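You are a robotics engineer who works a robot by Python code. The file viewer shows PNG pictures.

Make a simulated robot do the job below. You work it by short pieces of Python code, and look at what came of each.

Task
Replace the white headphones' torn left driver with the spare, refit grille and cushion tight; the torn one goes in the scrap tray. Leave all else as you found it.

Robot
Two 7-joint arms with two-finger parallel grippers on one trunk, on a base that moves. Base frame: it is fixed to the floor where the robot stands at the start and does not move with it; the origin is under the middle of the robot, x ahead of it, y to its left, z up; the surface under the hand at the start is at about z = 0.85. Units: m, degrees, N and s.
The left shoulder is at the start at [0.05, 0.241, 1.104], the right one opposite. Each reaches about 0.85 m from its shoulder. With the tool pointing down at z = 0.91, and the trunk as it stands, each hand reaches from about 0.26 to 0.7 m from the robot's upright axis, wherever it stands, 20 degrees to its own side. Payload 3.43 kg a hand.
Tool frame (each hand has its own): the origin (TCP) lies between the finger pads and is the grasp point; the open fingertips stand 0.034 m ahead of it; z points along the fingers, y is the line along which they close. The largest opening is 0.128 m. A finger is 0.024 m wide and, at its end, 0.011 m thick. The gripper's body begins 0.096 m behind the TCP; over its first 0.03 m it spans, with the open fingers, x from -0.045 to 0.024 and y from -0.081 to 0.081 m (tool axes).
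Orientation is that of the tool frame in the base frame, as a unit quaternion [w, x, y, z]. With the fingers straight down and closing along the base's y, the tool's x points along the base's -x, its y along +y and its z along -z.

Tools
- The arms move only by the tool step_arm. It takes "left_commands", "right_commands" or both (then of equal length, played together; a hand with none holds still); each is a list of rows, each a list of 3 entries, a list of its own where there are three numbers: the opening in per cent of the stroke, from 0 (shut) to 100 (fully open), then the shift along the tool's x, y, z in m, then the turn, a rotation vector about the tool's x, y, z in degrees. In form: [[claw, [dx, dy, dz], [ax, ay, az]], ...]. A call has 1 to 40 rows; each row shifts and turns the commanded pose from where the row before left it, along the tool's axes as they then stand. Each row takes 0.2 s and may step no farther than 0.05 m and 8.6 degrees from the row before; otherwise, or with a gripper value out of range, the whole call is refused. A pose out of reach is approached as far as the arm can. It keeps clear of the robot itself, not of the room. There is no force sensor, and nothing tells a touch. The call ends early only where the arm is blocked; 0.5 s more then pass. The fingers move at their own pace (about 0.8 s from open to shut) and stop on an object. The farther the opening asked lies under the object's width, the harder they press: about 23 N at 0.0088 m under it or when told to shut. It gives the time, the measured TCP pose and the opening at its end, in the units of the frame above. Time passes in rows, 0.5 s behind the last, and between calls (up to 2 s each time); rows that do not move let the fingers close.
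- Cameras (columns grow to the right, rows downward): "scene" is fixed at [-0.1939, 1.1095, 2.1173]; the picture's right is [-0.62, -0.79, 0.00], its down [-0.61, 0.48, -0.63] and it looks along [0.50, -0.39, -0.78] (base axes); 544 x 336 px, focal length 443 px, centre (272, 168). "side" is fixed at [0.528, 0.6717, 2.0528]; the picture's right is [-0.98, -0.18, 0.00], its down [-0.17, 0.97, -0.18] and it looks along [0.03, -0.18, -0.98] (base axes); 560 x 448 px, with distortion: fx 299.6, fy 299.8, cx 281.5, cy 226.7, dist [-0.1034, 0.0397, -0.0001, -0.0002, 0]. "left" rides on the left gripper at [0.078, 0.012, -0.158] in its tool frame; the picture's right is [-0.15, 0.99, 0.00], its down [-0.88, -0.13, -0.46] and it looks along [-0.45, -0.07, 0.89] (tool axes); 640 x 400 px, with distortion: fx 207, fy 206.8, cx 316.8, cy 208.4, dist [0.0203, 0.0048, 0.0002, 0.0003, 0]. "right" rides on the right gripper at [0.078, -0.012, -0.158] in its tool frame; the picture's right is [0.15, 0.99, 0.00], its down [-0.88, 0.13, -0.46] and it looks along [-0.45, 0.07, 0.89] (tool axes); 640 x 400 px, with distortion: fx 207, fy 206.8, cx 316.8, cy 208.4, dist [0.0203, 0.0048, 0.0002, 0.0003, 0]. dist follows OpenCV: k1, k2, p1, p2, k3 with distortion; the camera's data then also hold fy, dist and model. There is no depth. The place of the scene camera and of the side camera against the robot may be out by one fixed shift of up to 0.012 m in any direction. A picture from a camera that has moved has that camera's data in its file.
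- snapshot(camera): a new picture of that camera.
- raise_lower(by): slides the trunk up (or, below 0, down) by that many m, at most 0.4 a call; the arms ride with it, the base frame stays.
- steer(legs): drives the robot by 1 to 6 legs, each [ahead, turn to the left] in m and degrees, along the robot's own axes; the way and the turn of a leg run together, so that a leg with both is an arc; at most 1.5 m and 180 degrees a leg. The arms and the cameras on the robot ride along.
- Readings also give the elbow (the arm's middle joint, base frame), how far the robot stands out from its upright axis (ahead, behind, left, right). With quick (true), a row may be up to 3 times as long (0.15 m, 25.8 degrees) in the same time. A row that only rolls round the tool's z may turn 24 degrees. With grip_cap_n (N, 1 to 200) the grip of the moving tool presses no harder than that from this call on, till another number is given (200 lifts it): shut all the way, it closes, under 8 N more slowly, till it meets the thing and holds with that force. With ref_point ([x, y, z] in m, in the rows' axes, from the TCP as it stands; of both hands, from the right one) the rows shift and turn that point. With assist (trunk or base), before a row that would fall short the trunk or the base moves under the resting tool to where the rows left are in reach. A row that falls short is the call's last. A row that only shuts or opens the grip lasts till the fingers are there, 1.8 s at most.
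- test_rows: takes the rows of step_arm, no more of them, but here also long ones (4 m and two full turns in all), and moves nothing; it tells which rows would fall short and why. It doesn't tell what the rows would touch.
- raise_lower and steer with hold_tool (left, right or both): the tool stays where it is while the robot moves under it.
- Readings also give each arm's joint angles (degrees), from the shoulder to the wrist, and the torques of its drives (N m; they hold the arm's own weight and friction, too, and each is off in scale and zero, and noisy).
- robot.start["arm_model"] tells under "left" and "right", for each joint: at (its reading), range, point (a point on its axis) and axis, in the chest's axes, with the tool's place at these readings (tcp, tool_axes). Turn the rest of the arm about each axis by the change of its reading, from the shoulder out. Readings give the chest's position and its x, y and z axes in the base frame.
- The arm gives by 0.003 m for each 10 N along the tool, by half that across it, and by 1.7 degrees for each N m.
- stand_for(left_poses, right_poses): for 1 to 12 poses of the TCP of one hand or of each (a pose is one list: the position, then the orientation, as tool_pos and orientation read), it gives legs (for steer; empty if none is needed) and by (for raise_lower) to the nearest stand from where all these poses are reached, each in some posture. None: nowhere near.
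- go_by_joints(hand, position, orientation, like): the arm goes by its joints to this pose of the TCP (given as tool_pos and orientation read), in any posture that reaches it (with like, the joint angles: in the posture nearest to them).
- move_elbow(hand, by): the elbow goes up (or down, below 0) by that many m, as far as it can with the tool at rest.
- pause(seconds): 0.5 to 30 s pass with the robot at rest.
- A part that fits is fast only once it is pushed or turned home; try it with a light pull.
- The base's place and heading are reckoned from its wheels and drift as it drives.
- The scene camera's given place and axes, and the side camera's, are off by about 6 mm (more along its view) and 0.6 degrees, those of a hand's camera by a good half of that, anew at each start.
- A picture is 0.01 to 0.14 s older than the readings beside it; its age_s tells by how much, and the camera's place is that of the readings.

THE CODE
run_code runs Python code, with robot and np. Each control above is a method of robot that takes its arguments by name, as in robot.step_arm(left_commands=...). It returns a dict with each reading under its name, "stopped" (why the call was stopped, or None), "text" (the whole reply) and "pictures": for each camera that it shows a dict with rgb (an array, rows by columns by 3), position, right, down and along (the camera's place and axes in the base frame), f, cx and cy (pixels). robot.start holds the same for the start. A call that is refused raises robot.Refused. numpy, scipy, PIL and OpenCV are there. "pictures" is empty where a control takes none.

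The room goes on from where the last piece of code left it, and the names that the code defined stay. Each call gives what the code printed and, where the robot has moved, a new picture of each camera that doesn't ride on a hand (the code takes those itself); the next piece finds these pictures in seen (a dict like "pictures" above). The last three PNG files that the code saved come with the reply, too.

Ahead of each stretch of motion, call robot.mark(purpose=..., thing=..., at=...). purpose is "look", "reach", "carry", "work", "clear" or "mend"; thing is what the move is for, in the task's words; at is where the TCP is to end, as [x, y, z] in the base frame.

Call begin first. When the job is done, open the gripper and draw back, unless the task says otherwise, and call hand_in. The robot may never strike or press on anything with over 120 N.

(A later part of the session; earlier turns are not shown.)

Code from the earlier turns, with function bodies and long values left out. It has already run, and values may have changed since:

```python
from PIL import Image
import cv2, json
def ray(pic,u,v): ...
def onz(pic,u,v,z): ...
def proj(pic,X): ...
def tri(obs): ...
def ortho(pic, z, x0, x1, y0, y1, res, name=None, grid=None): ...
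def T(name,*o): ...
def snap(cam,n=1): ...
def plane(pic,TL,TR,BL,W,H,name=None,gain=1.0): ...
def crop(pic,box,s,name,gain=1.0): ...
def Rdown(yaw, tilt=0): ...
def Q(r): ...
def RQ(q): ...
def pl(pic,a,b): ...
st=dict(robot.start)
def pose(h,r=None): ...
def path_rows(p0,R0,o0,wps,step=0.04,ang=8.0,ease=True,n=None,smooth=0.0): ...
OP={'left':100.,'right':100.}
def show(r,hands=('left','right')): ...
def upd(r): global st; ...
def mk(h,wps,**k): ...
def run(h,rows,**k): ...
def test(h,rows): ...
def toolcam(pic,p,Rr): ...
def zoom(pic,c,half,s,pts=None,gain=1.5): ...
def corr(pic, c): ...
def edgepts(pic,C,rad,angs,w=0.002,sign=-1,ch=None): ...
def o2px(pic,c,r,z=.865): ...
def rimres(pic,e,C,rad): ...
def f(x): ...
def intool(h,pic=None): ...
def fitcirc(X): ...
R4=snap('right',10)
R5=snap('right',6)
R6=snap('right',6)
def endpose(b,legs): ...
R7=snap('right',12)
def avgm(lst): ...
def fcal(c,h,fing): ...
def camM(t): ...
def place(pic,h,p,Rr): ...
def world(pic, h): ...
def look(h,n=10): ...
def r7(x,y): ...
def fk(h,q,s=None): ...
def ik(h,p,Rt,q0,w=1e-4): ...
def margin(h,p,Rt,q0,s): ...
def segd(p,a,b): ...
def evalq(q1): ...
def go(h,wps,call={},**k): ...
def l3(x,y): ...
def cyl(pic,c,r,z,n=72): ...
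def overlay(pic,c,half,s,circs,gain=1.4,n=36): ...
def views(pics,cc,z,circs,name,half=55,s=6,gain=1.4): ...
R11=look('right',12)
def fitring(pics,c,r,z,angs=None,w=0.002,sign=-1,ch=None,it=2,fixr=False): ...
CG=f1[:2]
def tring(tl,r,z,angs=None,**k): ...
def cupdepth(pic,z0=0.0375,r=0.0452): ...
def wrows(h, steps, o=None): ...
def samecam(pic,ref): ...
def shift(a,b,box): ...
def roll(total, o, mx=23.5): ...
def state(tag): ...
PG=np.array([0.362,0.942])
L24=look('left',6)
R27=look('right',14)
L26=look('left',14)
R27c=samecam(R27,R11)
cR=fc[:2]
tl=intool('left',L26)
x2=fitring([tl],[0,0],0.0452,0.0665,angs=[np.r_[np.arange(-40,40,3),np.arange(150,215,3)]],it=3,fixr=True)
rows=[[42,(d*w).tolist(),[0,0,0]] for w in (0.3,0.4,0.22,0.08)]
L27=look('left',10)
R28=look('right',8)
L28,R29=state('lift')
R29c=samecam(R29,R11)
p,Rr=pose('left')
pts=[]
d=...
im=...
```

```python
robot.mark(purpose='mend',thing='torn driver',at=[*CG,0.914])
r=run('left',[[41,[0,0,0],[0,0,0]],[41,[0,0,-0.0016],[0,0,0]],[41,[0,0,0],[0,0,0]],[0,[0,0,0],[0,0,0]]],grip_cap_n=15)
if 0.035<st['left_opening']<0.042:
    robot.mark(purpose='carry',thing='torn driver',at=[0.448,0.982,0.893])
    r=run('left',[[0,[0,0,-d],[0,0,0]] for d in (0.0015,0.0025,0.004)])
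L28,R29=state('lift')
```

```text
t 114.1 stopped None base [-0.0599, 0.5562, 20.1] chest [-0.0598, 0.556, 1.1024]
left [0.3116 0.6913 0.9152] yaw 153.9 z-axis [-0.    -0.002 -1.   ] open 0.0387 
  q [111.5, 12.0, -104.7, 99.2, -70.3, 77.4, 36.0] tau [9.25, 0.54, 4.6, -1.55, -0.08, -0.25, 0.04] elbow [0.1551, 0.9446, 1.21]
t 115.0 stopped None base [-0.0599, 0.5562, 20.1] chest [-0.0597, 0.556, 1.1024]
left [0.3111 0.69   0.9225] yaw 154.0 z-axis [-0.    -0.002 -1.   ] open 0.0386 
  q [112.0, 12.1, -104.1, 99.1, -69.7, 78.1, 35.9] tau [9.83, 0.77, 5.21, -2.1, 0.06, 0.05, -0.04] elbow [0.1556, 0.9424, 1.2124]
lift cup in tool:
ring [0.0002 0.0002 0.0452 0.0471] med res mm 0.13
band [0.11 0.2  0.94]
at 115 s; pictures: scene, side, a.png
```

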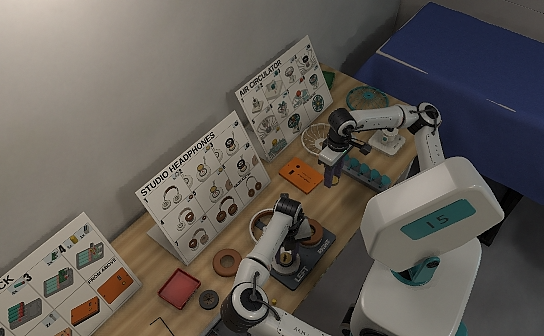

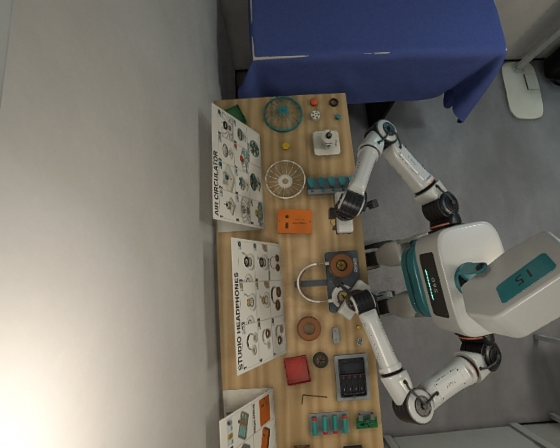

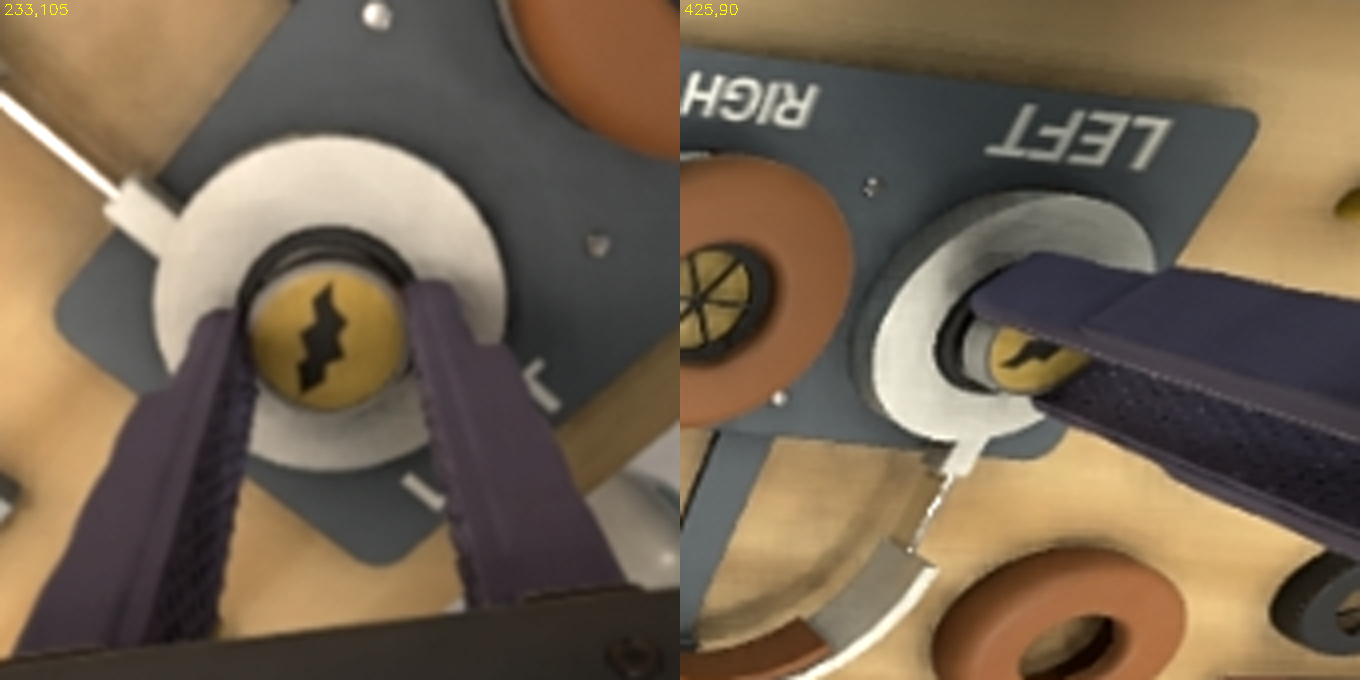

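```python
for q in ((690,362),(255,470)): print(onz(L24,160+q[0]/4-.5,40+q[1]/4-.5,0.866))
TR=np.array([0.446,0.981])
def both(lr,rr,dl=0,dr=0,**k):
    z=lambda h,n,o:[[o,[0,0,0],[0,0,0]]]*n
    lr=z('left',dl,OP['left'])+lr;rr=z('right',dr,OP['right'])+rr;n=max(len(lr),len(rr))
    lr=lr+z('left',n-len(lr),lr[-1][0]);rr=rr+z('right',n-len(rr),rr[-1][0])
    t=robot.test_rows(left_commands=lr,right_commands=rr)['text']
    if 'every row is in reach' not in t: print('NOT RUN',t);return None
    r=robot.step_arm(left_commands=lr,right_commands=rr,**k);upd(r);OP['left']=lr[-1][0];OP['right']=rr[-1][0];show(r);return r
lr=mk('left',[([*CG,0.955],Rdown(154),0),([*TR,0.95],Rdown(154),0),([*TR,0.905],Rdown(154),0)],step=0.034,smooth=0.6)
lr+=[[0,[0,0,0.007],[0,0,0]],[0,[0,0,0.0035],[0,0,0]]]
rr=mk('right',[([0.352,0.672,0.962],Rdown(11),0)],step=0.03)
r=both(lr,rr,dr=5)
L29=look('left',6);R30=look('right',14)
crop(L29,(200,80,440,280),4,'a.png',1.3);crop(R30,(270,85,410,225),7,'b.png',1.3)
```

```text
[0.42066398 0.93431019 0.866     ]
[0.39054648 1.02224579 0.866     ]
t 118.5 stopped None base [-0.0599, 0.5562, 20.1] chest [-0.0606, 0.557, 1.1055]
left [0.4474 0.9816 0.8961] yaw 154.0 z-axis [-0.    -0.002 -1.   ] open 0.0386 
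  q [99.4, 20.9, -107.1, 47.8, -74.2, 85.9, -21.2] tau [11.66, -1.03, 3.21, -1.5, -0.01, -0.13, 0.01] elbow [0.1468, 0.9866, 1.1481]
right [0.351  0.6718 0.9609] yaw 11.0 z-axis [-0.002  0.002 -1.   ] open 0.0386 
  q [100.9, 18.8, -86.6, 95.9, -78.9, 95.8, -92.9] tau [13.27, 0.3, 6.63, -1.88, -0.05, -0.3, 0.12] elbow [0.3758, 0.3736, 1.1613]
at 118 s; pictures: scene, side, a.png, b.png
```

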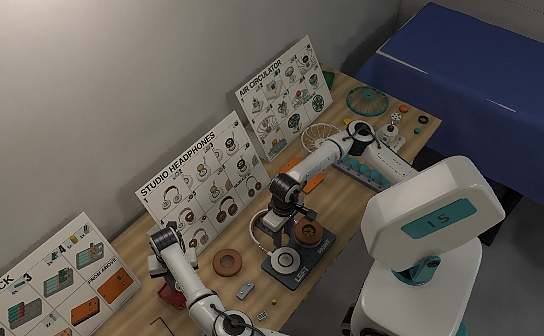

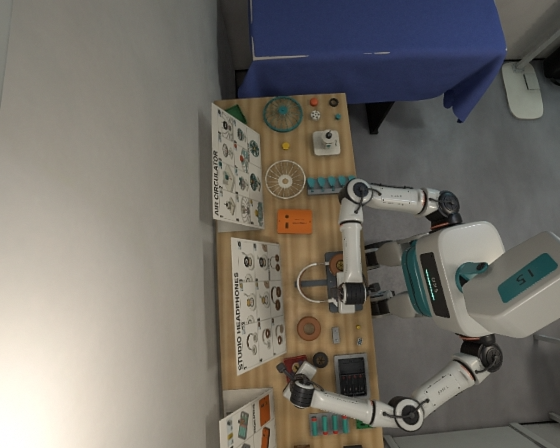

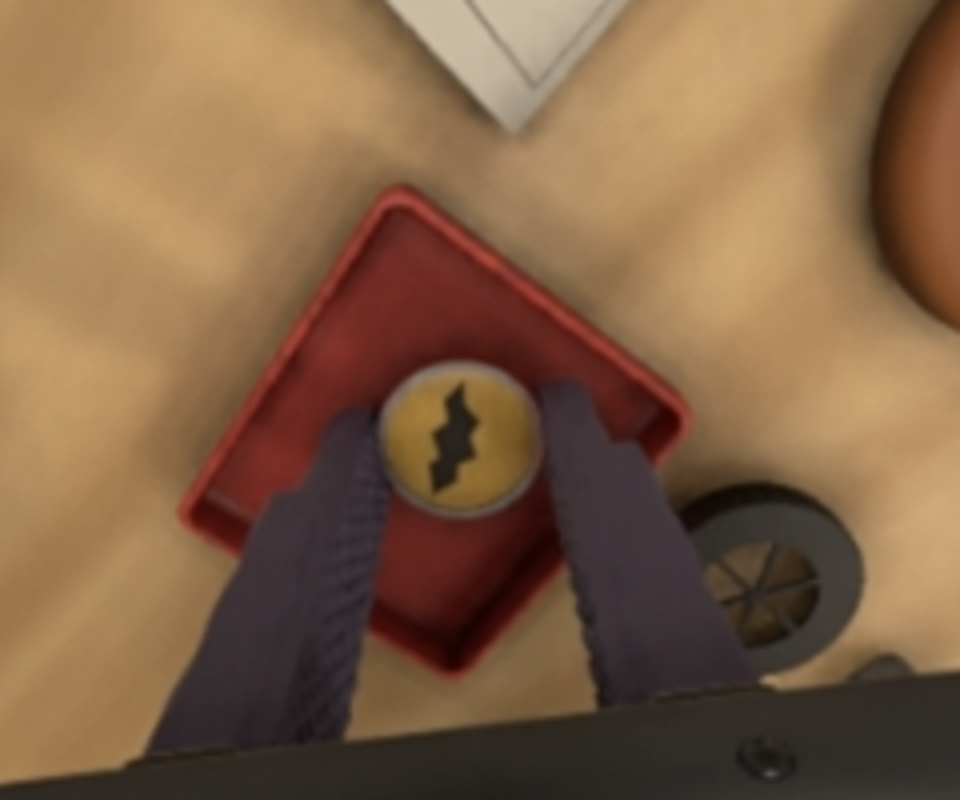

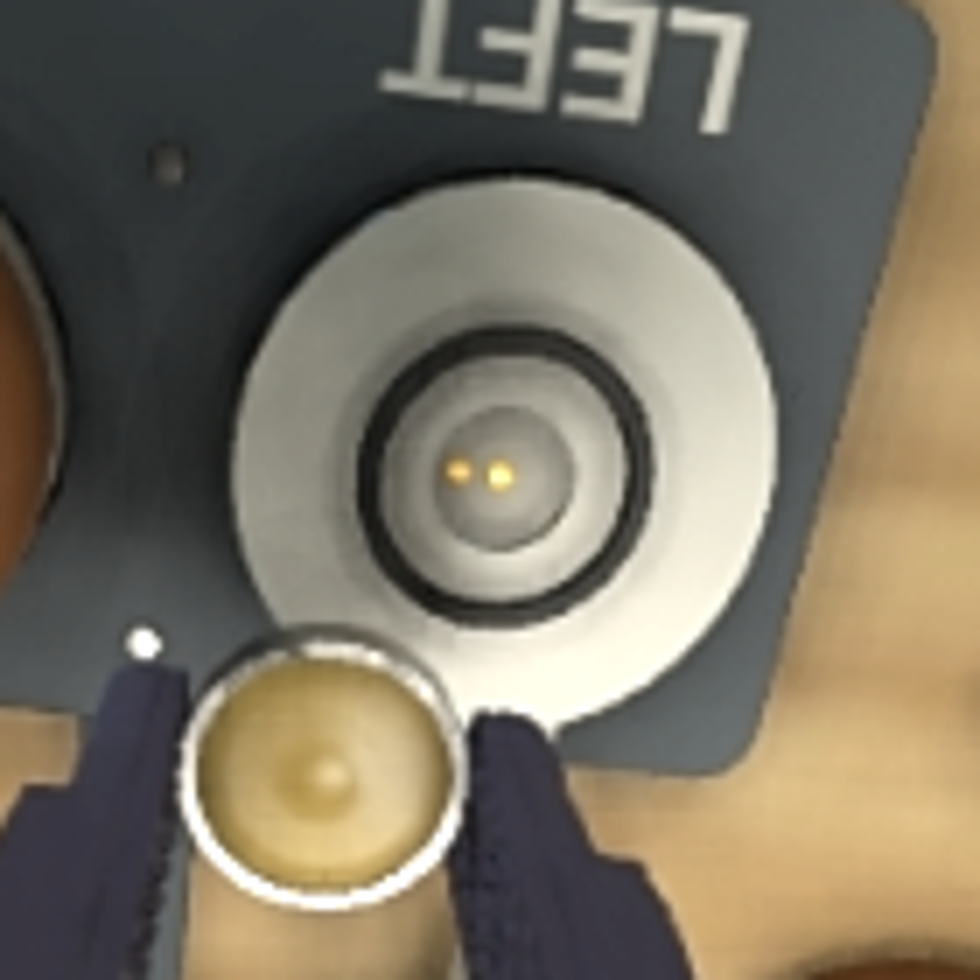

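```python
tr=intool('right',R30);p,Rr=pose('right')
c0=R30['tR'].inv().apply(np.r_[cR,0.874]-R30['tp']);print(c0)
fa=fitring([tr],c0[:2],0.0452,c0[2],angs=[np.arange(-130,125,4)],w=0.004,it=4,fixr=True)
fa2=fitring([tr],c0[:2],0.0452,c0[2],angs=[np.arange(-130,125,4)],w=0.004,it=4)
co=fitring([tr],fa2[:2],0.0243,c0[2]-0.004,sign=1,w=0.0015,it=4)
ci=fitring([tr],fa2[:2],0.0207,c0[2]-0.004,sign=-1,w=0.0015,it=4)
for pic in (R5,R7,R30):
    sp=fitring([intool('right',pic)],[0,0],0.018,0.0285,ch=[1,0,-1],w=0.0015,it=3)
sp2=fitring([tr],[0,0],0.02,0.0285,w=0.001,it=3,angs=[np.arange(80,280,4)])
sp3=fitring([intool('right',R4)],[0,0],0.02,0.0285,w=0.0015,it=3,ch=[1,0,.5])
sp3=fitring([intool('right',R5)],[0,0],0.02,0.0285,w=0.0015,it=3,ch=[1,0,.5],angs=[np.r_[np.arange(-60,60,4),np.arange(120,240,4)]])
print('world',R30['tp']+R30['tR'].apply(np.r_[ci[:2],c0[2]-0.004]))
```

```text
[0.03090766 0.02402255 0.08749694]
ring [0.0327 0.0258 0.0452 0.0887] med res mm 0.05
ring [0.0329 0.0257 0.045  0.0875] med res mm 0.16
ring [0.0331 0.0256 0.0245 0.0835] med res mm 0.12
ring [0.0333 0.0253 0.02   0.0835] med res mm 0.12
ring [0.0007 0.0001 0.0178 0.0285] med res mm 0.21
ring [0.0009 0.0001 0.0175 0.0285] med res mm 0.31
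ring [0.0004 0.0003 0.0177 0.0285] med res mm 0.25
ring [0.0002 0.0001 0.0201 0.0285] med res mm 0.14
ring [ 0.0004 -0.0004  0.0202  0.0285] med res mm 0.09
ring [0.0004 0.0001 0.0202 0.0285] med res mm 0.13
world [0.31289599 0.69007274 0.87800448]
at 118 s; pictures: none, as the robot has not moved
```

```python
robot.mark(purpose='clear',thing='torn driver',at=[*TR,0.93])
r=run('left',[[41,[0,0,0],[0,0,0]]])
L30=look('left',4)
robot.mark(purpose='carry',thing='spare driver',at=[0.313,0.690,0.912])
lr=mk('left',[([*TR,0.935],Rdown(157),41),([*PG,0.93],Rdown(194),57)],step=0.025,smooth=0.6)
d=np.array([0.0330-0.0004,0.0256-0.0001,0.0835-0.047])
wxy=np.array([0.14,0.26,0.27,0.2,0.1,0.03,0]);wz=np.array([0.06,0.14,0.2,0.22,0.2,0.13,0.05])
rr=[[0,[d[0]*a,d[1]*a,d[2]*b],[0,0,0]] for a,b in zip(wxy,wz)]
r=both(lr,rr)
R31=look('right',14);L31=look('left',8);tr=intool('right',R31)
fa=fitring([tr],[0,0],0.0452,0.051,angs=[np.r_[np.arange(-55,56,3),np.arange(135,226,3)]],w=0.003,it=4,fixr=True)
co=fitring([tr],[0,0],0.0245,0.051,angs=[np.arange(-55,56,4)],sign=1,w=0.0015,it=4)
Image.fromarray(overlay(tr,(316,185),60,8,[([0.0004,0.0001],0.0452,fa[3]),([0.0004,0.0001],0.0245,fa[3]),([0.0004,0.0001],0.02,0.0285)],gain=1.3)).save('a.png')
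crop(L31,(0,0,640,400),2,'b.png',1.3)
```

```text
t 119.0 stopped None base [-0.0599, 0.5562, 20.1] chest [-0.0601, 0.5574, 1.1053]
left [0.4456 0.9824 0.8934] yaw 154.0 z-axis [-0.    -0.002 -1.   ] open 0.0527 
  q [99.3, 20.9, -107.1, 48.0, -74.2, 85.8, -21.1] tau [12.89, -0.34, 3.75, -1.29, -0.01, -0.09, 0.02] elbow [0.1472, 0.9869, 1.1474]
t 121.5 stopped None base [-0.0599, 0.5562, 20.1] chest [-0.0593, 0.5572, 1.1012]
left [0.3616 0.9424 0.9293] yaw -165.7 z-axis [-0.004  0.001 -1.   ] open 0.0726 
  q [111.8, 35.0, -111.8, 82.3, -71.1, 84.2, 36.9] tau [10.8, -1.58, 5.26, -1.86, 0.02, 0.04, -0.04] elbow [0.0808, 1.0373, 1.1926]
right [0.314  0.6906 0.9248] yaw 11.0 z-axis [-0.002 -0.    -1.   ] open 0.0386 
  q [99.4, 14.8, -89.6, 99.3, -80.4, 91.3, -86.2] tau [13.36, 0.98, 6.02, -1.71, 0.0, -0.17, 0.01] elbow [0.3729, 0.3941, 1.1499]
ring [ 0.0026 -0.0004  0.0452  0.0495] med res mm 0.59
ring [ 0.0015 -0.0002  0.0244  0.051 ] med res mm 0.12
at 121 s; pictures: scene, side, a.png, b.png
```

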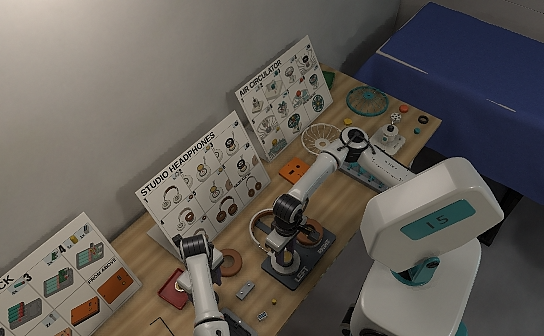

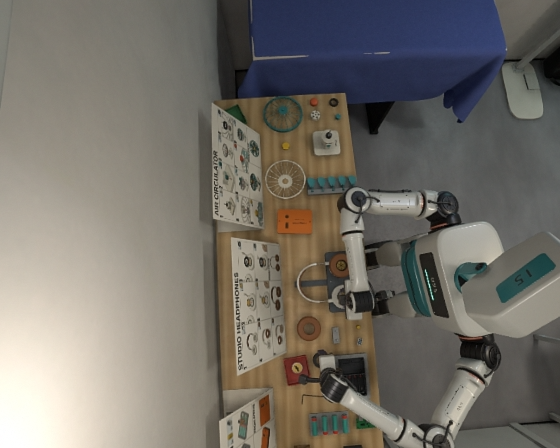

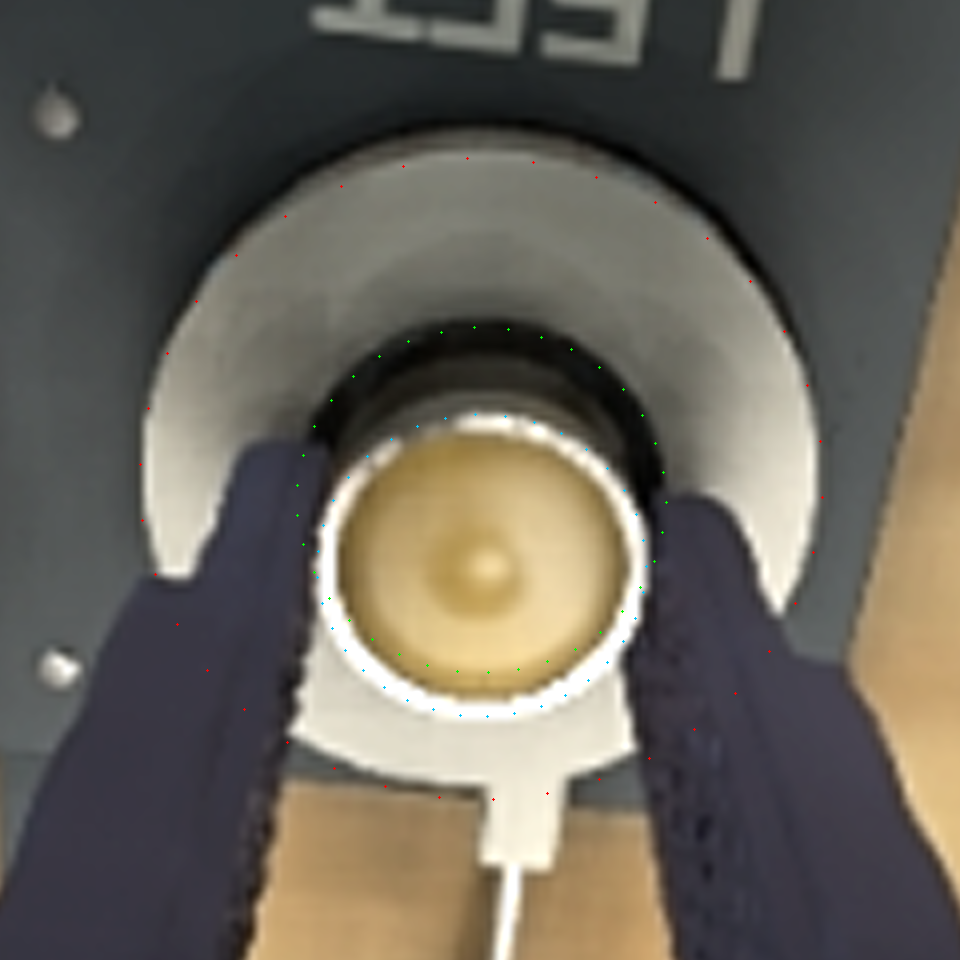

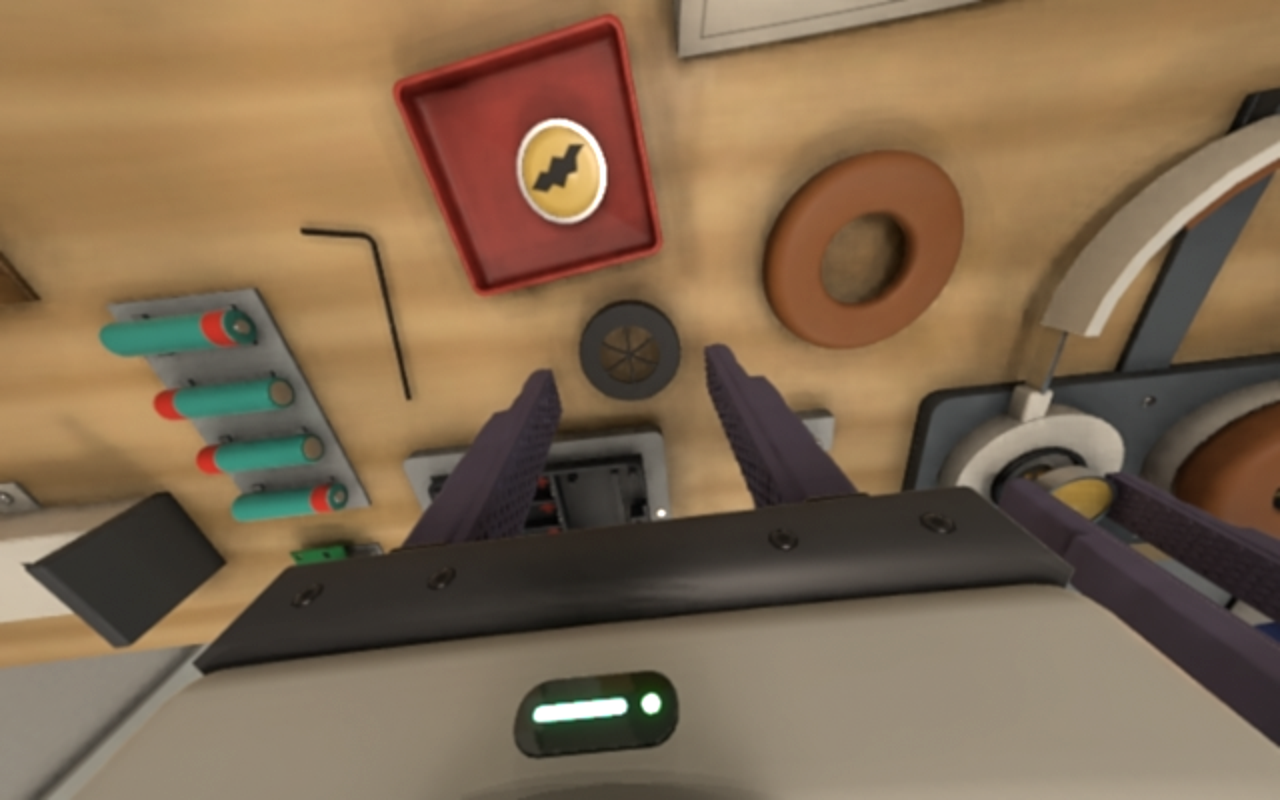

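```python
A_=[np.r_[np.arange(-105,-45,3),np.arange(45,105,3),np.arange(150,172,3),np.arange(192,212,3)]]
fa=fitring([tr],[0.001,0],0.0452,0.051,angs=A_,w=0.002,it=4,fixr=True)
def rface(pic,z):
    return fitring([intool('right',pic)],[0.0005,0],0.0452,z,angs=[np.r_[np.arange(-90,-45,3),np.arange(45,90,3),np.arange(150,170,3),np.arange(194,210,3)]],w=0.002,it=4,fixr=True)
d=np.array([fa[0]-0.0004,fa[1]-0.0001,0]);print(d)
if np.abs(d).max()<0.002:
    rows=[[0,[d[0]*0.7,d[1]*0.7,0.002],[0,0,0]],[0,[d[0]*0.3,d[1]*0.3,0.003],[0,0,0]],[0,[0,0,0.003],[0,0,0]],[0,[0,0,0.002],[0,0,0]]]
    r=run('right',rows)
    R32=look('right',10);fb=rface(R32,0.041);L32=look('left',8)
    sp=fitring([intool('right',R32)],[0,0],0.018,0.0285,ch=[1,0,-1],w=0.0015,it=3)
    Image.fromarray(np.hstack([zoom(R32,(316,188),55,6,gain=1.4),zoom(L32,(525,235),33,10,gain=1.6)])).save('a.png')
```

```text
ring [ 0.0008 -0.0002  0.0452  0.0522] med res mm 0.12
[ 0.00044066 -0.00027243  0.        ]
t 122.5 stopped None base [-0.0599, 0.5562, 20.1] chest [-0.0593, 0.5571, 1.1013]
right [0.314  0.6908 0.9134] yaw 11.0 z-axis [-0.002 -0.    -1.   ] open 0.0386 
  q [98.5, 14.9, -90.3, 99.8, -81.5, 90.4, -86.0] tau [13.3, 0.46, 5.67, -1.42, 0.02, -0.28, 0.15] elbow [0.3729, 0.3959, 1.1499]
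ring [0.0002 0.0006 0.0452 0.0424] med res mm 0.10
ring [0.0002 0.0001 0.0179 0.0285] med res mm 0.22
at 123 s; pictures: scene, side, a.png
```

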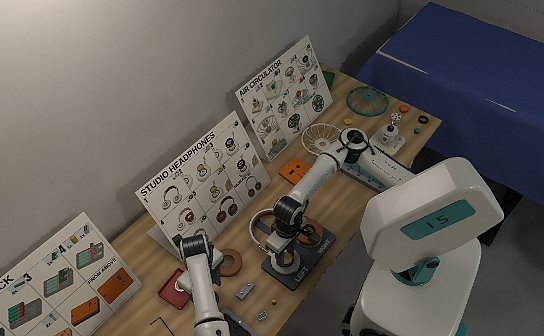

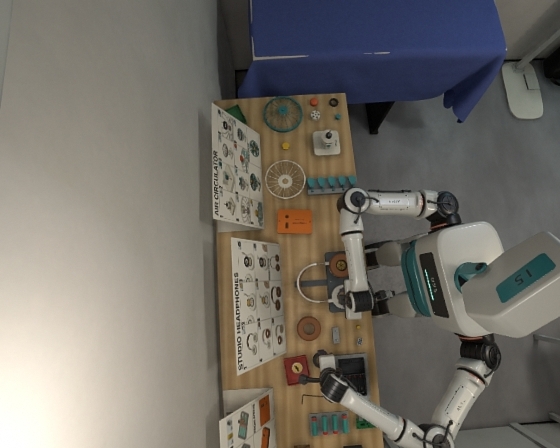

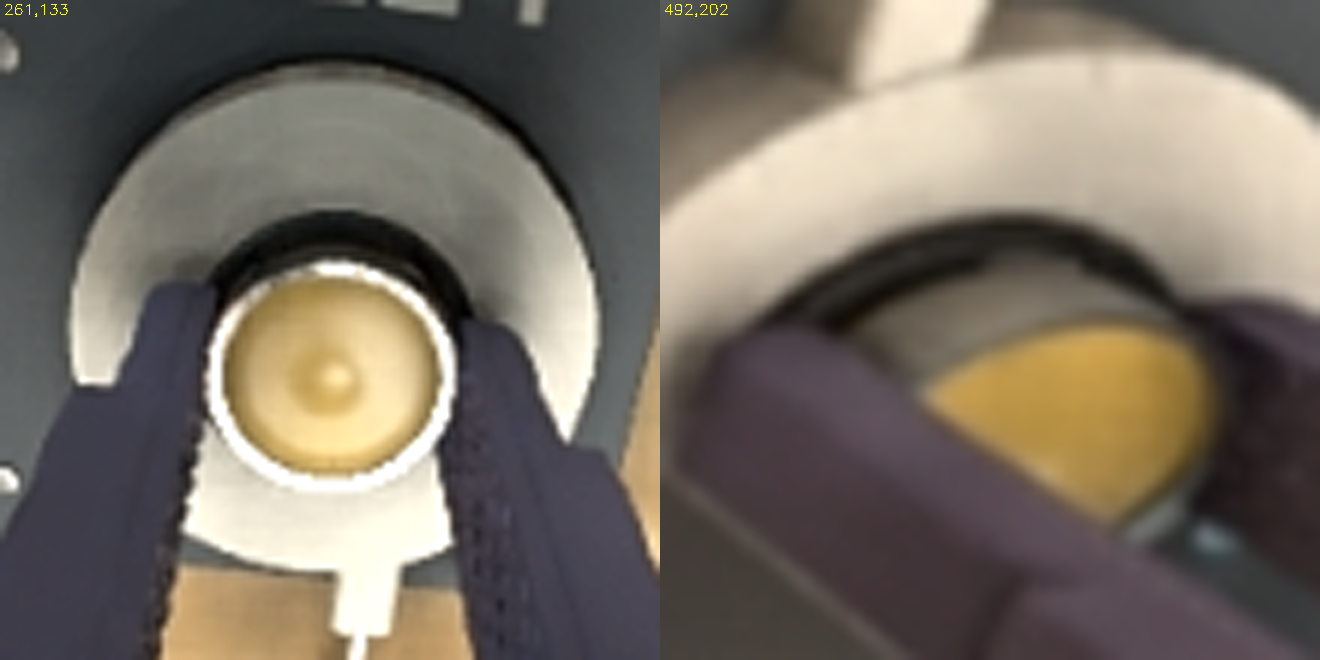

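```python
robot.mark(purpose='work',thing='spare driver',at=[0.314,0.691,0.909])
r=run('right',[[0,[0,0.0004,0.001],[0,0,0]],[0,[0,0,0.002],[0,0,0]],[0,[0,0,0.0018],[0,0,0]],[0,[0,0,0.0012],[0,0,0]]])
R33=look('right',10);fb=rface(R33,0.038);L33=look('left',8)
sp=fitring([intool('right',R33)],[0,0],0.018,0.0285,ch=[1,0,-1],w=0.0015,it=3)
Image.fromarray(np.hstack([zoom(R33,(316,188),55,6,gain=1.4),zoom(L33,(525,235),33,10,gain=1.6)])).save('a.png')
```

```text
t 123.4 stopped None base [-0.0599, 0.5562, 20.1] chest [-0.0598, 0.5557, 1.1015]
right [0.3139 0.6908 0.9134] yaw 11.0 z-axis [-0.002 -0.    -1.   ] open 0.0386 
  q [98.5, 14.9, -90.3, 99.7, -81.6, 90.4, -86.0] tau [8.47, -0.64, 2.52, -1.37, -0.13, -0.69, 0.0] elbow [0.3753, 0.399, 1.1461]
ring [0.0003 0.0005 0.0452 0.0422] med res mm 0.13
ring [0.0001 0.0002 0.0179 0.0285] med res mm 0.24
at 123 s; pictures: scene, side, a.png
```

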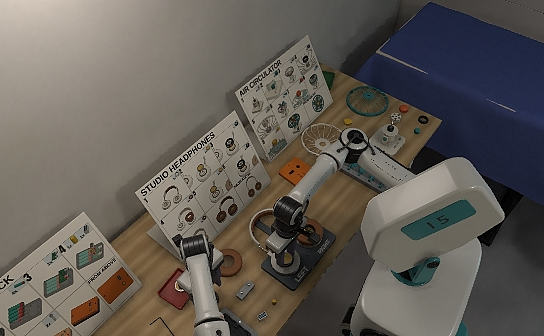

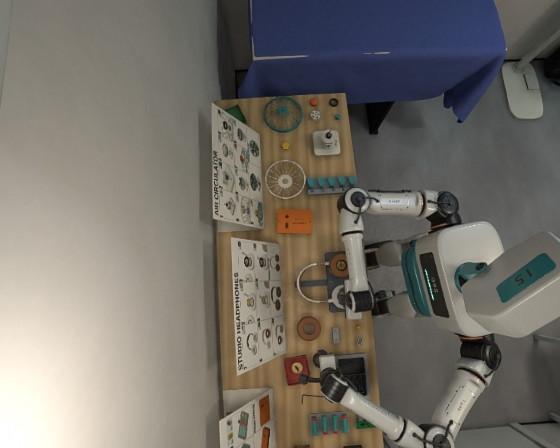

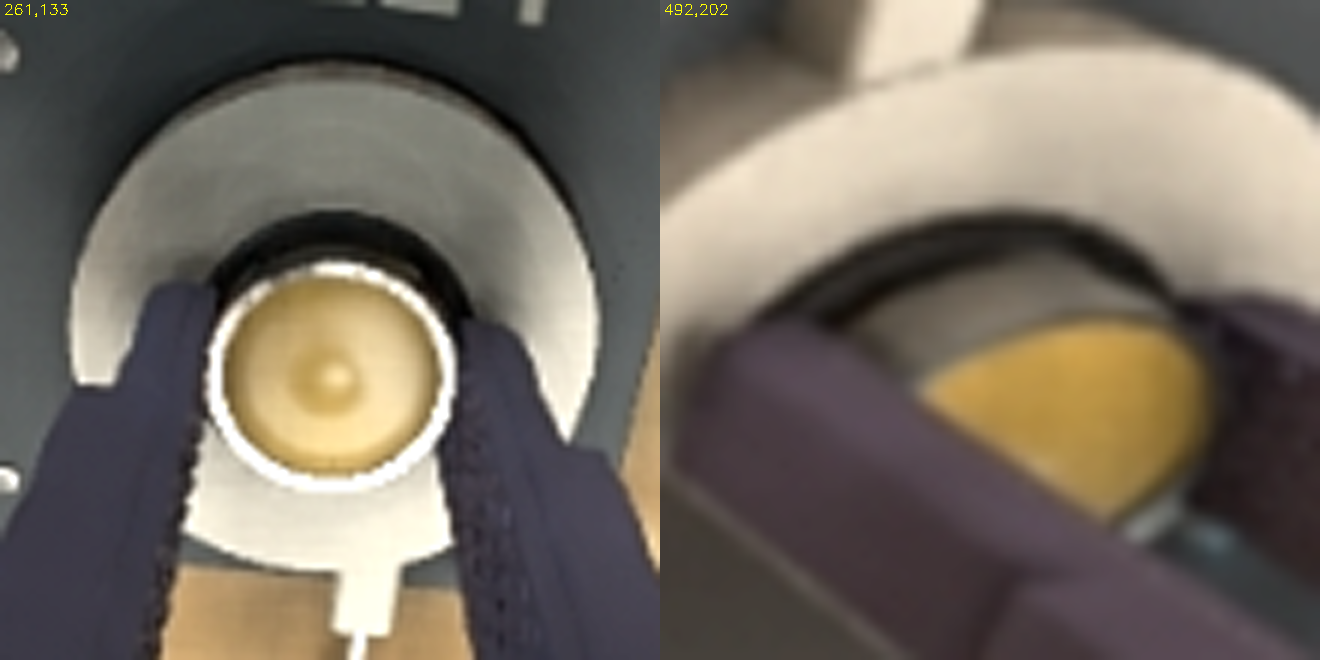

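```python
robot.mark(purpose='mend',thing='spare driver',at=[0.314,0.691,0.9145])
r=run('right',[[0,[0,0,-0.004],[0,0,0]],[0,[0,0,-0.003],[0,0,0]]])
R34=look('right',14);fb=rface(R34,0.043);tr=intool('right',R34)
sp=fitring([tr],[0,0],0.018,0.0285,ch=[1,0,-1],w=0.0015,it=3)
sp2=fitring([tr],[0,0],0.02,0.0285,w=0.001,it=3,angs=[np.r_[np.arange(-115,-30,4),np.arange(30,115,4)]])
co=fitring([tr],[0,0],0.0245,fb[3],angs=[np.arange(-55,56,4)],sign=1,w=0.0015,it=4)
Image.fromarray(overlay(tr,(316,188),30,16,[(fb[:2],0.0245,fb[3]),(fb[:2],0.0203,fb[3]-0.004),(sp[:2],0.02,0.0382),(sp[:2],0.02,0.0285)],gain=2.5)).save('a.png')
```

```text
t 124.2 stopped None base [-0.0599, 0.5562, 20.1] chest [-0.0599, 0.5569, 1.1008]
right [0.3138 0.6899 0.9167] yaw 11.0 z-axis [-0.002 -0.    -1.   ] open 0.0386 
  q [98.6, 14.9, -90.2, 99.8, -81.4, 90.6, -86.0] tau [13.65, 0.85, 6.1, -1.8, 0.07, -0.12, 0.0] elbow [0.3717, 0.3971, 1.1483]
ring [0.0001 0.0005 0.0452 0.0429] med res mm 0.09
ring [0.0002 0.0002 0.0179 0.0285] med res mm 0.24
ring [0.0003 0.0001 0.0202 0.0285] med res mm 0.10
ring [0.0001 0.0006 0.0246 0.0429] med res mm 0.07
at 124 s; pictures: scene, side, a.png
```

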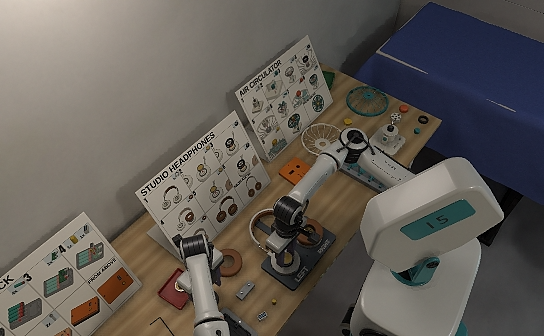

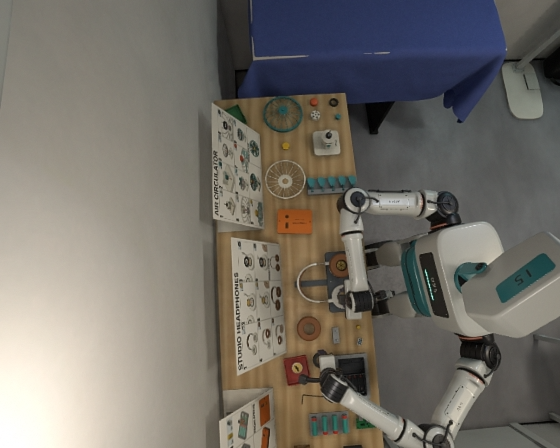

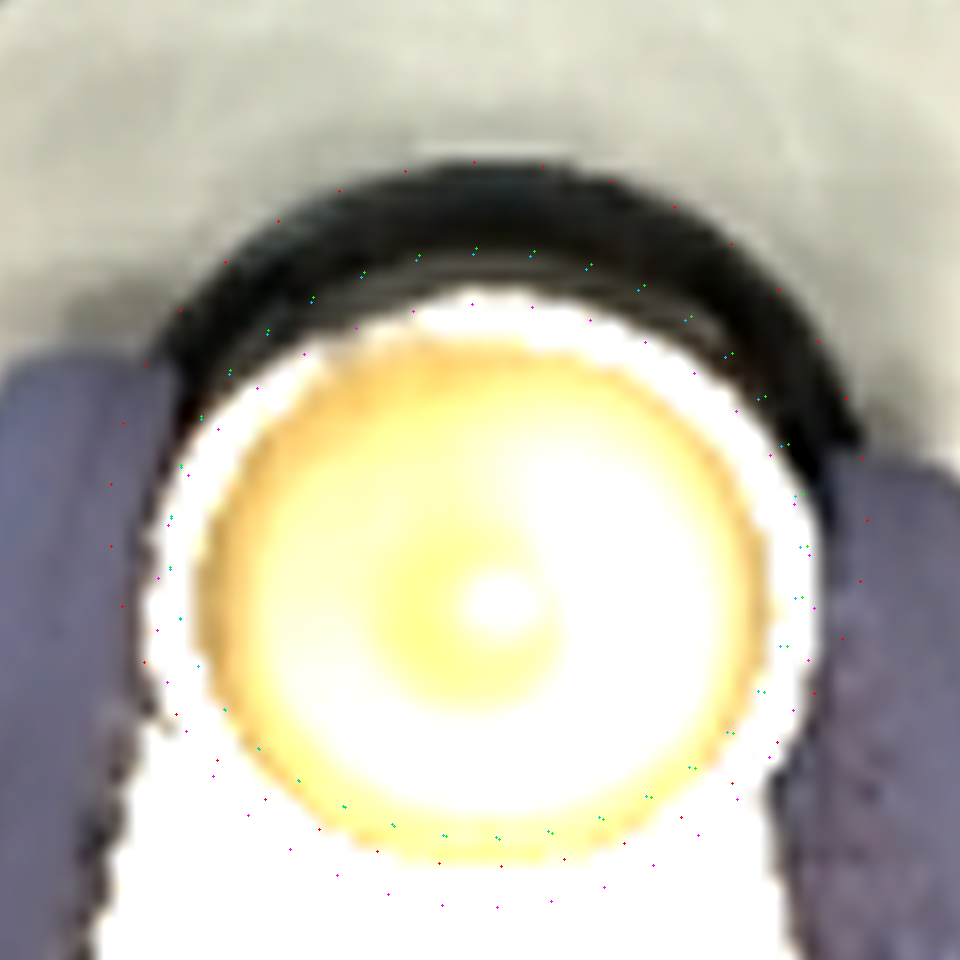

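```python
robot.mark(purpose='work',thing='spare driver',at=[0.314,0.691,0.909])
r=run('right',[[0,[-0.0001,0.0006,0],[0,0,0]],[0,[0,0,0.001],[0,0,3]],[0,[0,0,0.001],[0,0,3]]])
R35=look('right',14);fb=rface(R35,0.042);tr=intool('right',R35)
sp=fitring([tr],[0,0],0.018,0.0285,ch=[1,0,-1],w=0.0015,it=3)
co=fitring([tr],[0,0],0.0245,fb[3],angs=[np.arange(-55,56,4)],sign=1,w=0.0015,it=4)
L35=look('left',8)
Image.fromarray(np.hstack([zoom(R35,(316,188),55,6,gain=1.4),zoom(L35,(525,235),33,10,gain=1.6)])).save('a.png')
```

```text
t 125.2 stopped None base [-0.0599, 0.5562, 20.1] chest [-0.0601, 0.5568, 1.101]
right [0.3147 0.6906 0.9151] yaw 5.2 z-axis [ 0.002  0.    -1.   ] open 0.0386 
  q [98.7, 14.8, -90.5, 99.8, -81.4, 90.3, -79.9] tau [10.9, 0.4, 4.72, -2.12, -0.05, -0.37, 0.07] elbow [0.3717, 0.3971, 1.1483]
ring [ 0.0002 -0.0001  0.0452  0.042 ] med res mm 0.10
ring [0.0003 0.0004 0.0178 0.0285] med res mm 0.23
ring [ 0.0001 -0.0001  0.0247  0.042 ] med res mm 0.08
at 125 s; pictures: scene, side, a.png
```

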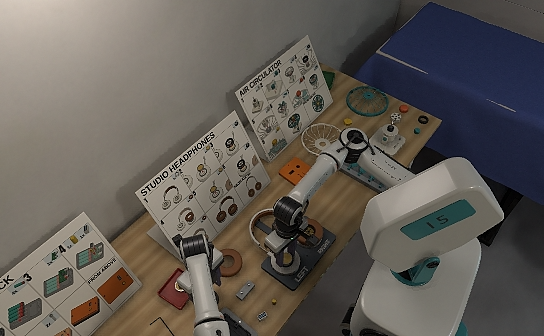

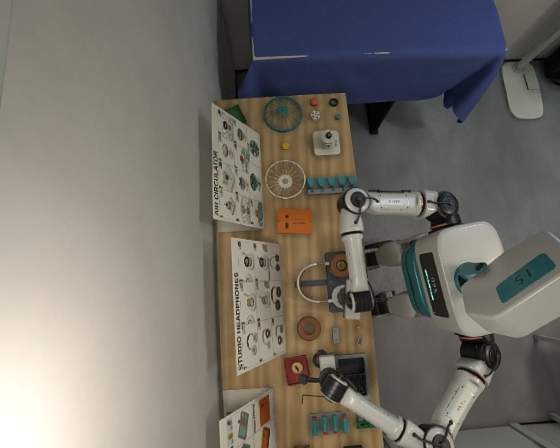

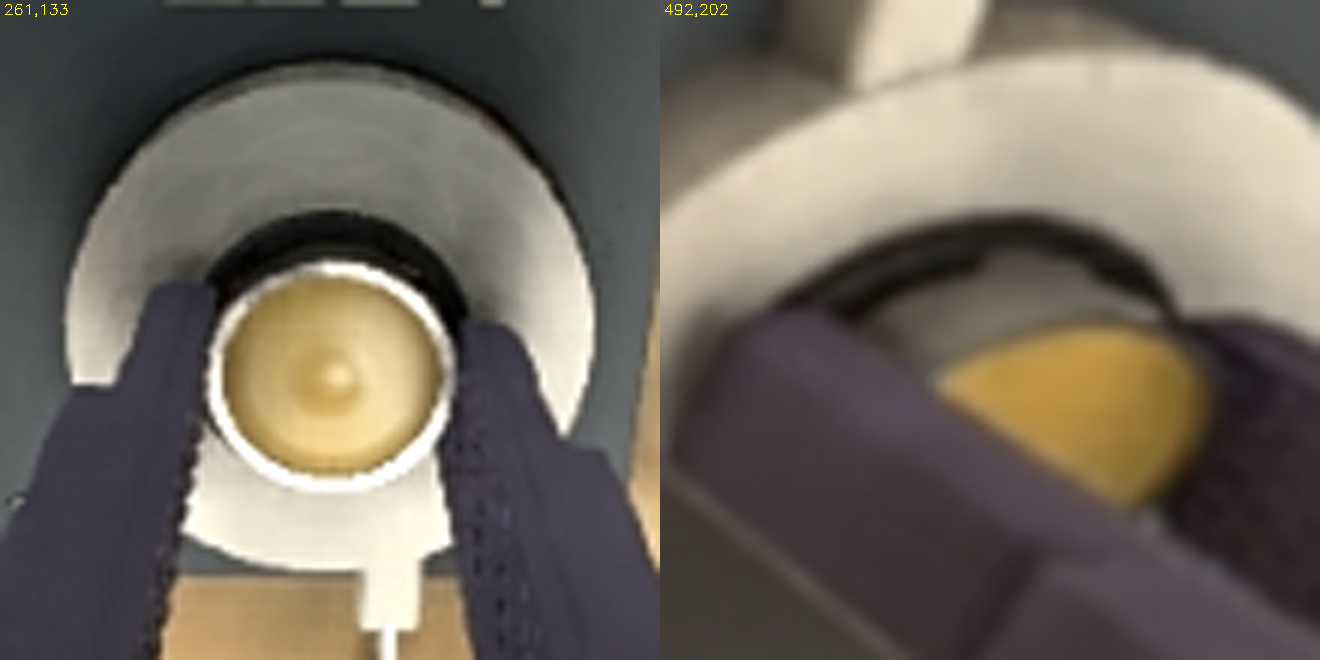

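```python
L35=look('left',20)
crop(L35,(455,190,585,280),9,'a.png',1.5)
fL=fitring([L35],[0.313,0.691],0.0452,0.874,angs=[np.r_[np.arange(-65,-5,3),np.arange(35,125,3)]],w=0.003,it=4)
cL=fitring([L35],fL[:2],0.0245,0.874,angs=[np.arange(-20,85,3)],sign=1,w=0.002,it=4)
for z in (0.884,0.887,0.890):
    g=fitring([L35],fL[:2],0.018,z,ch=[1,0,-1],angs=[np.arange(-140,70,5)],w=0.003,it=4)
Image.fromarray(overlay(L35,proj(L35,[[*fL[:2],0.88]])[0],36,13,[(fL[:2],fL[2],0.874),(fL[:2],0.0245,0.874),(fL[:2],0.0203,0.878),(fL[:2],0.018,0.8875)],gain=2.0)).save('b.png')
print(L35['position'])
```

```text
ring [0.3133 0.693  0.0443 0.874 ] med res mm 0.20
ring [0.3086 0.6914 0.0278 0.874 ] med res mm 0.28
ring [0.3111 0.687  0.0166 0.884 ] med res mm 0.39
ring [0.3135 0.691  0.0161 0.887 ] med res mm 0.45
ring [0.314  0.6952 0.017  0.89  ] med res mm 0.27
[0.43889463 0.94830871 1.08490447]
at 125 s; pictures: a.png, b.png
```

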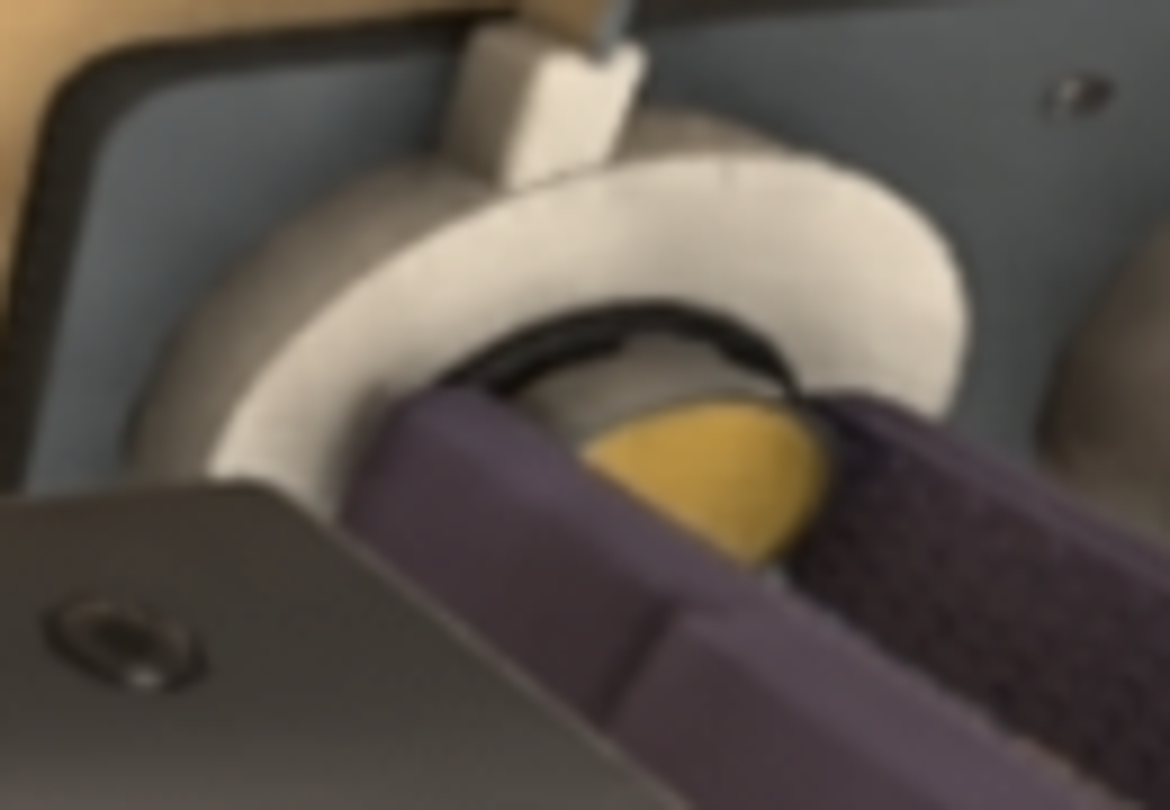

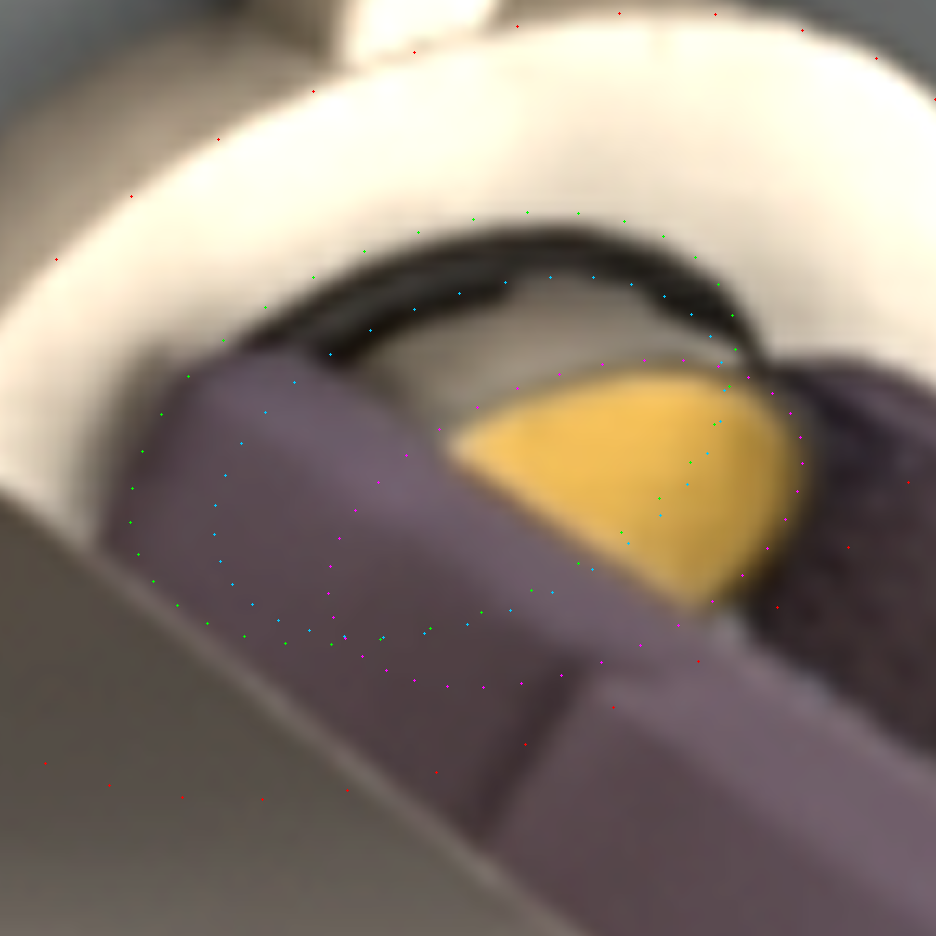

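```python
def prof(pic,c,z,angs,rr,ch=(1/3,1/3,1/3)):
    g=((pic['rgb']/255.)**2.2@np.array(ch)).astype(np.float32);out=[]
    for a in np.radians(angs):
        uv=proj(pic,np.c_[c[0]+rr*np.cos(a),c[1]+rr*np.sin(a),np.full(len(rr),z)]).astype(np.float32)
        out.append(cv2.remap(g,uv[None,:,0],uv[None,:,1],cv2.INTER_LINEAR)[0])
    return np.mean(out,0)**(1/2.2)*255
t30=intool('right',R30);rr=np.arange(0.017,0.028,0.0005);print('r     ',np.round(rr*1000,1))
f30=fitring([t30],[0.0327,0.0258],0.0452,0.0885,angs=[np.arange(-130,125,4)],it=3,fixr=True)
for a in (30,120,210,300): print(a,np.round(prof(t30,f30[:2],f30[3]-0.004,np.arange(a-20,a+21,2),rr)).astype(int))
print('spare near side, depth 0.038')
rr=np.arange(0.014,0.025,0.0005);print('r     ',np.round(rr*1000,1))
for nm,pic in (('R6',R6),('R7',R7),('R11',R11),('R27',R27),('R30',R30),('R31',R31),('R34',R34),('R35',R35)): print(nm,np.round(prof(intool('right',pic),[0,0.0001],0.038,np.arange(-20,21,2),rr,(1,0,0))).astype(int))
Image.fromarray(np.hstack([zoom(p,(316,192),26,12,gain=1.5) for p in (R27,R30)])).save('a.png')
Image.fromarray(zoom(R30,(342,153),26,18,gain=1.3)).save('b.png')
```

```text
r      [17.  17.5 18.  18.5 19.  19.5 20.  20.5 21.  21.5 22.  22.5 23.  23.5
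 24.  24.5 25.  25.5 26.  26.5 27.  27.5]
ring [0.0327 0.0258 0.0452 0.0888] med res mm 0.09
30 [120 117 115 114 113 109  97  76  54  43  43  45  43  41  51  74  98 114
 119 120 122 124]
120 [151 151 150 143 127 101  71  46  39  44  50  54  56  66  88 118 145 163
 171 172 171 171]
210 [101  99  97  95  91  80  64  45  31  25  26  27  28  35  51  76  97 110
 114 115 114 115]
300 [82 79 76 75 74 72 66 53 39 29 25 25 24 23 26 39 55 68 75 77 79 80]
spare near side, depth 0.038
r      [14.  14.5 15.  15.5 16.  16.5 17.  17.5 18.  18.5 19.  19.5 20.  20.5
 21.  21.5 22.  22.5 23.  23.5 24.  24.5]
R6 [108 104  94  80  71  66  68  73  77  79  79  79  79  81  82  81  81  82
  83  85  87  89]
R7 [129 122 114 103  95  92  92  93  94  96  98 105 127 155 172 177 178 177
 176 176 176 176]
R11 [130 124 115 104  96  93  92  93  95  97  99 106 128 157 173 178 180 179
 178 178 178 178]
R27 [130 123 114 101  94  91  90  92  95  97  99 106 129 157 173 178 179 179
 178 178 177 177]
R30 [110 112 129 151 162 167 156 128  97  79  75  80  93 109 119 121 120 119
 117 116 113 112]
R31 [116 120 139 161 172 176 162 128  92  73  67  66  60  47  37  34  32  33
  33  33  31  25]
R34 [109 114 135 160 175 181 166 125  77  46  30  29  26  20  14  11  10  10
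  11  13  14  17]
R35 [111 116 135 158 175 184 171 130  81  45  28  25  24  19  14  10  10  11
  12  13  15  16]
at 125 s; pictures: a.png, b.png
```

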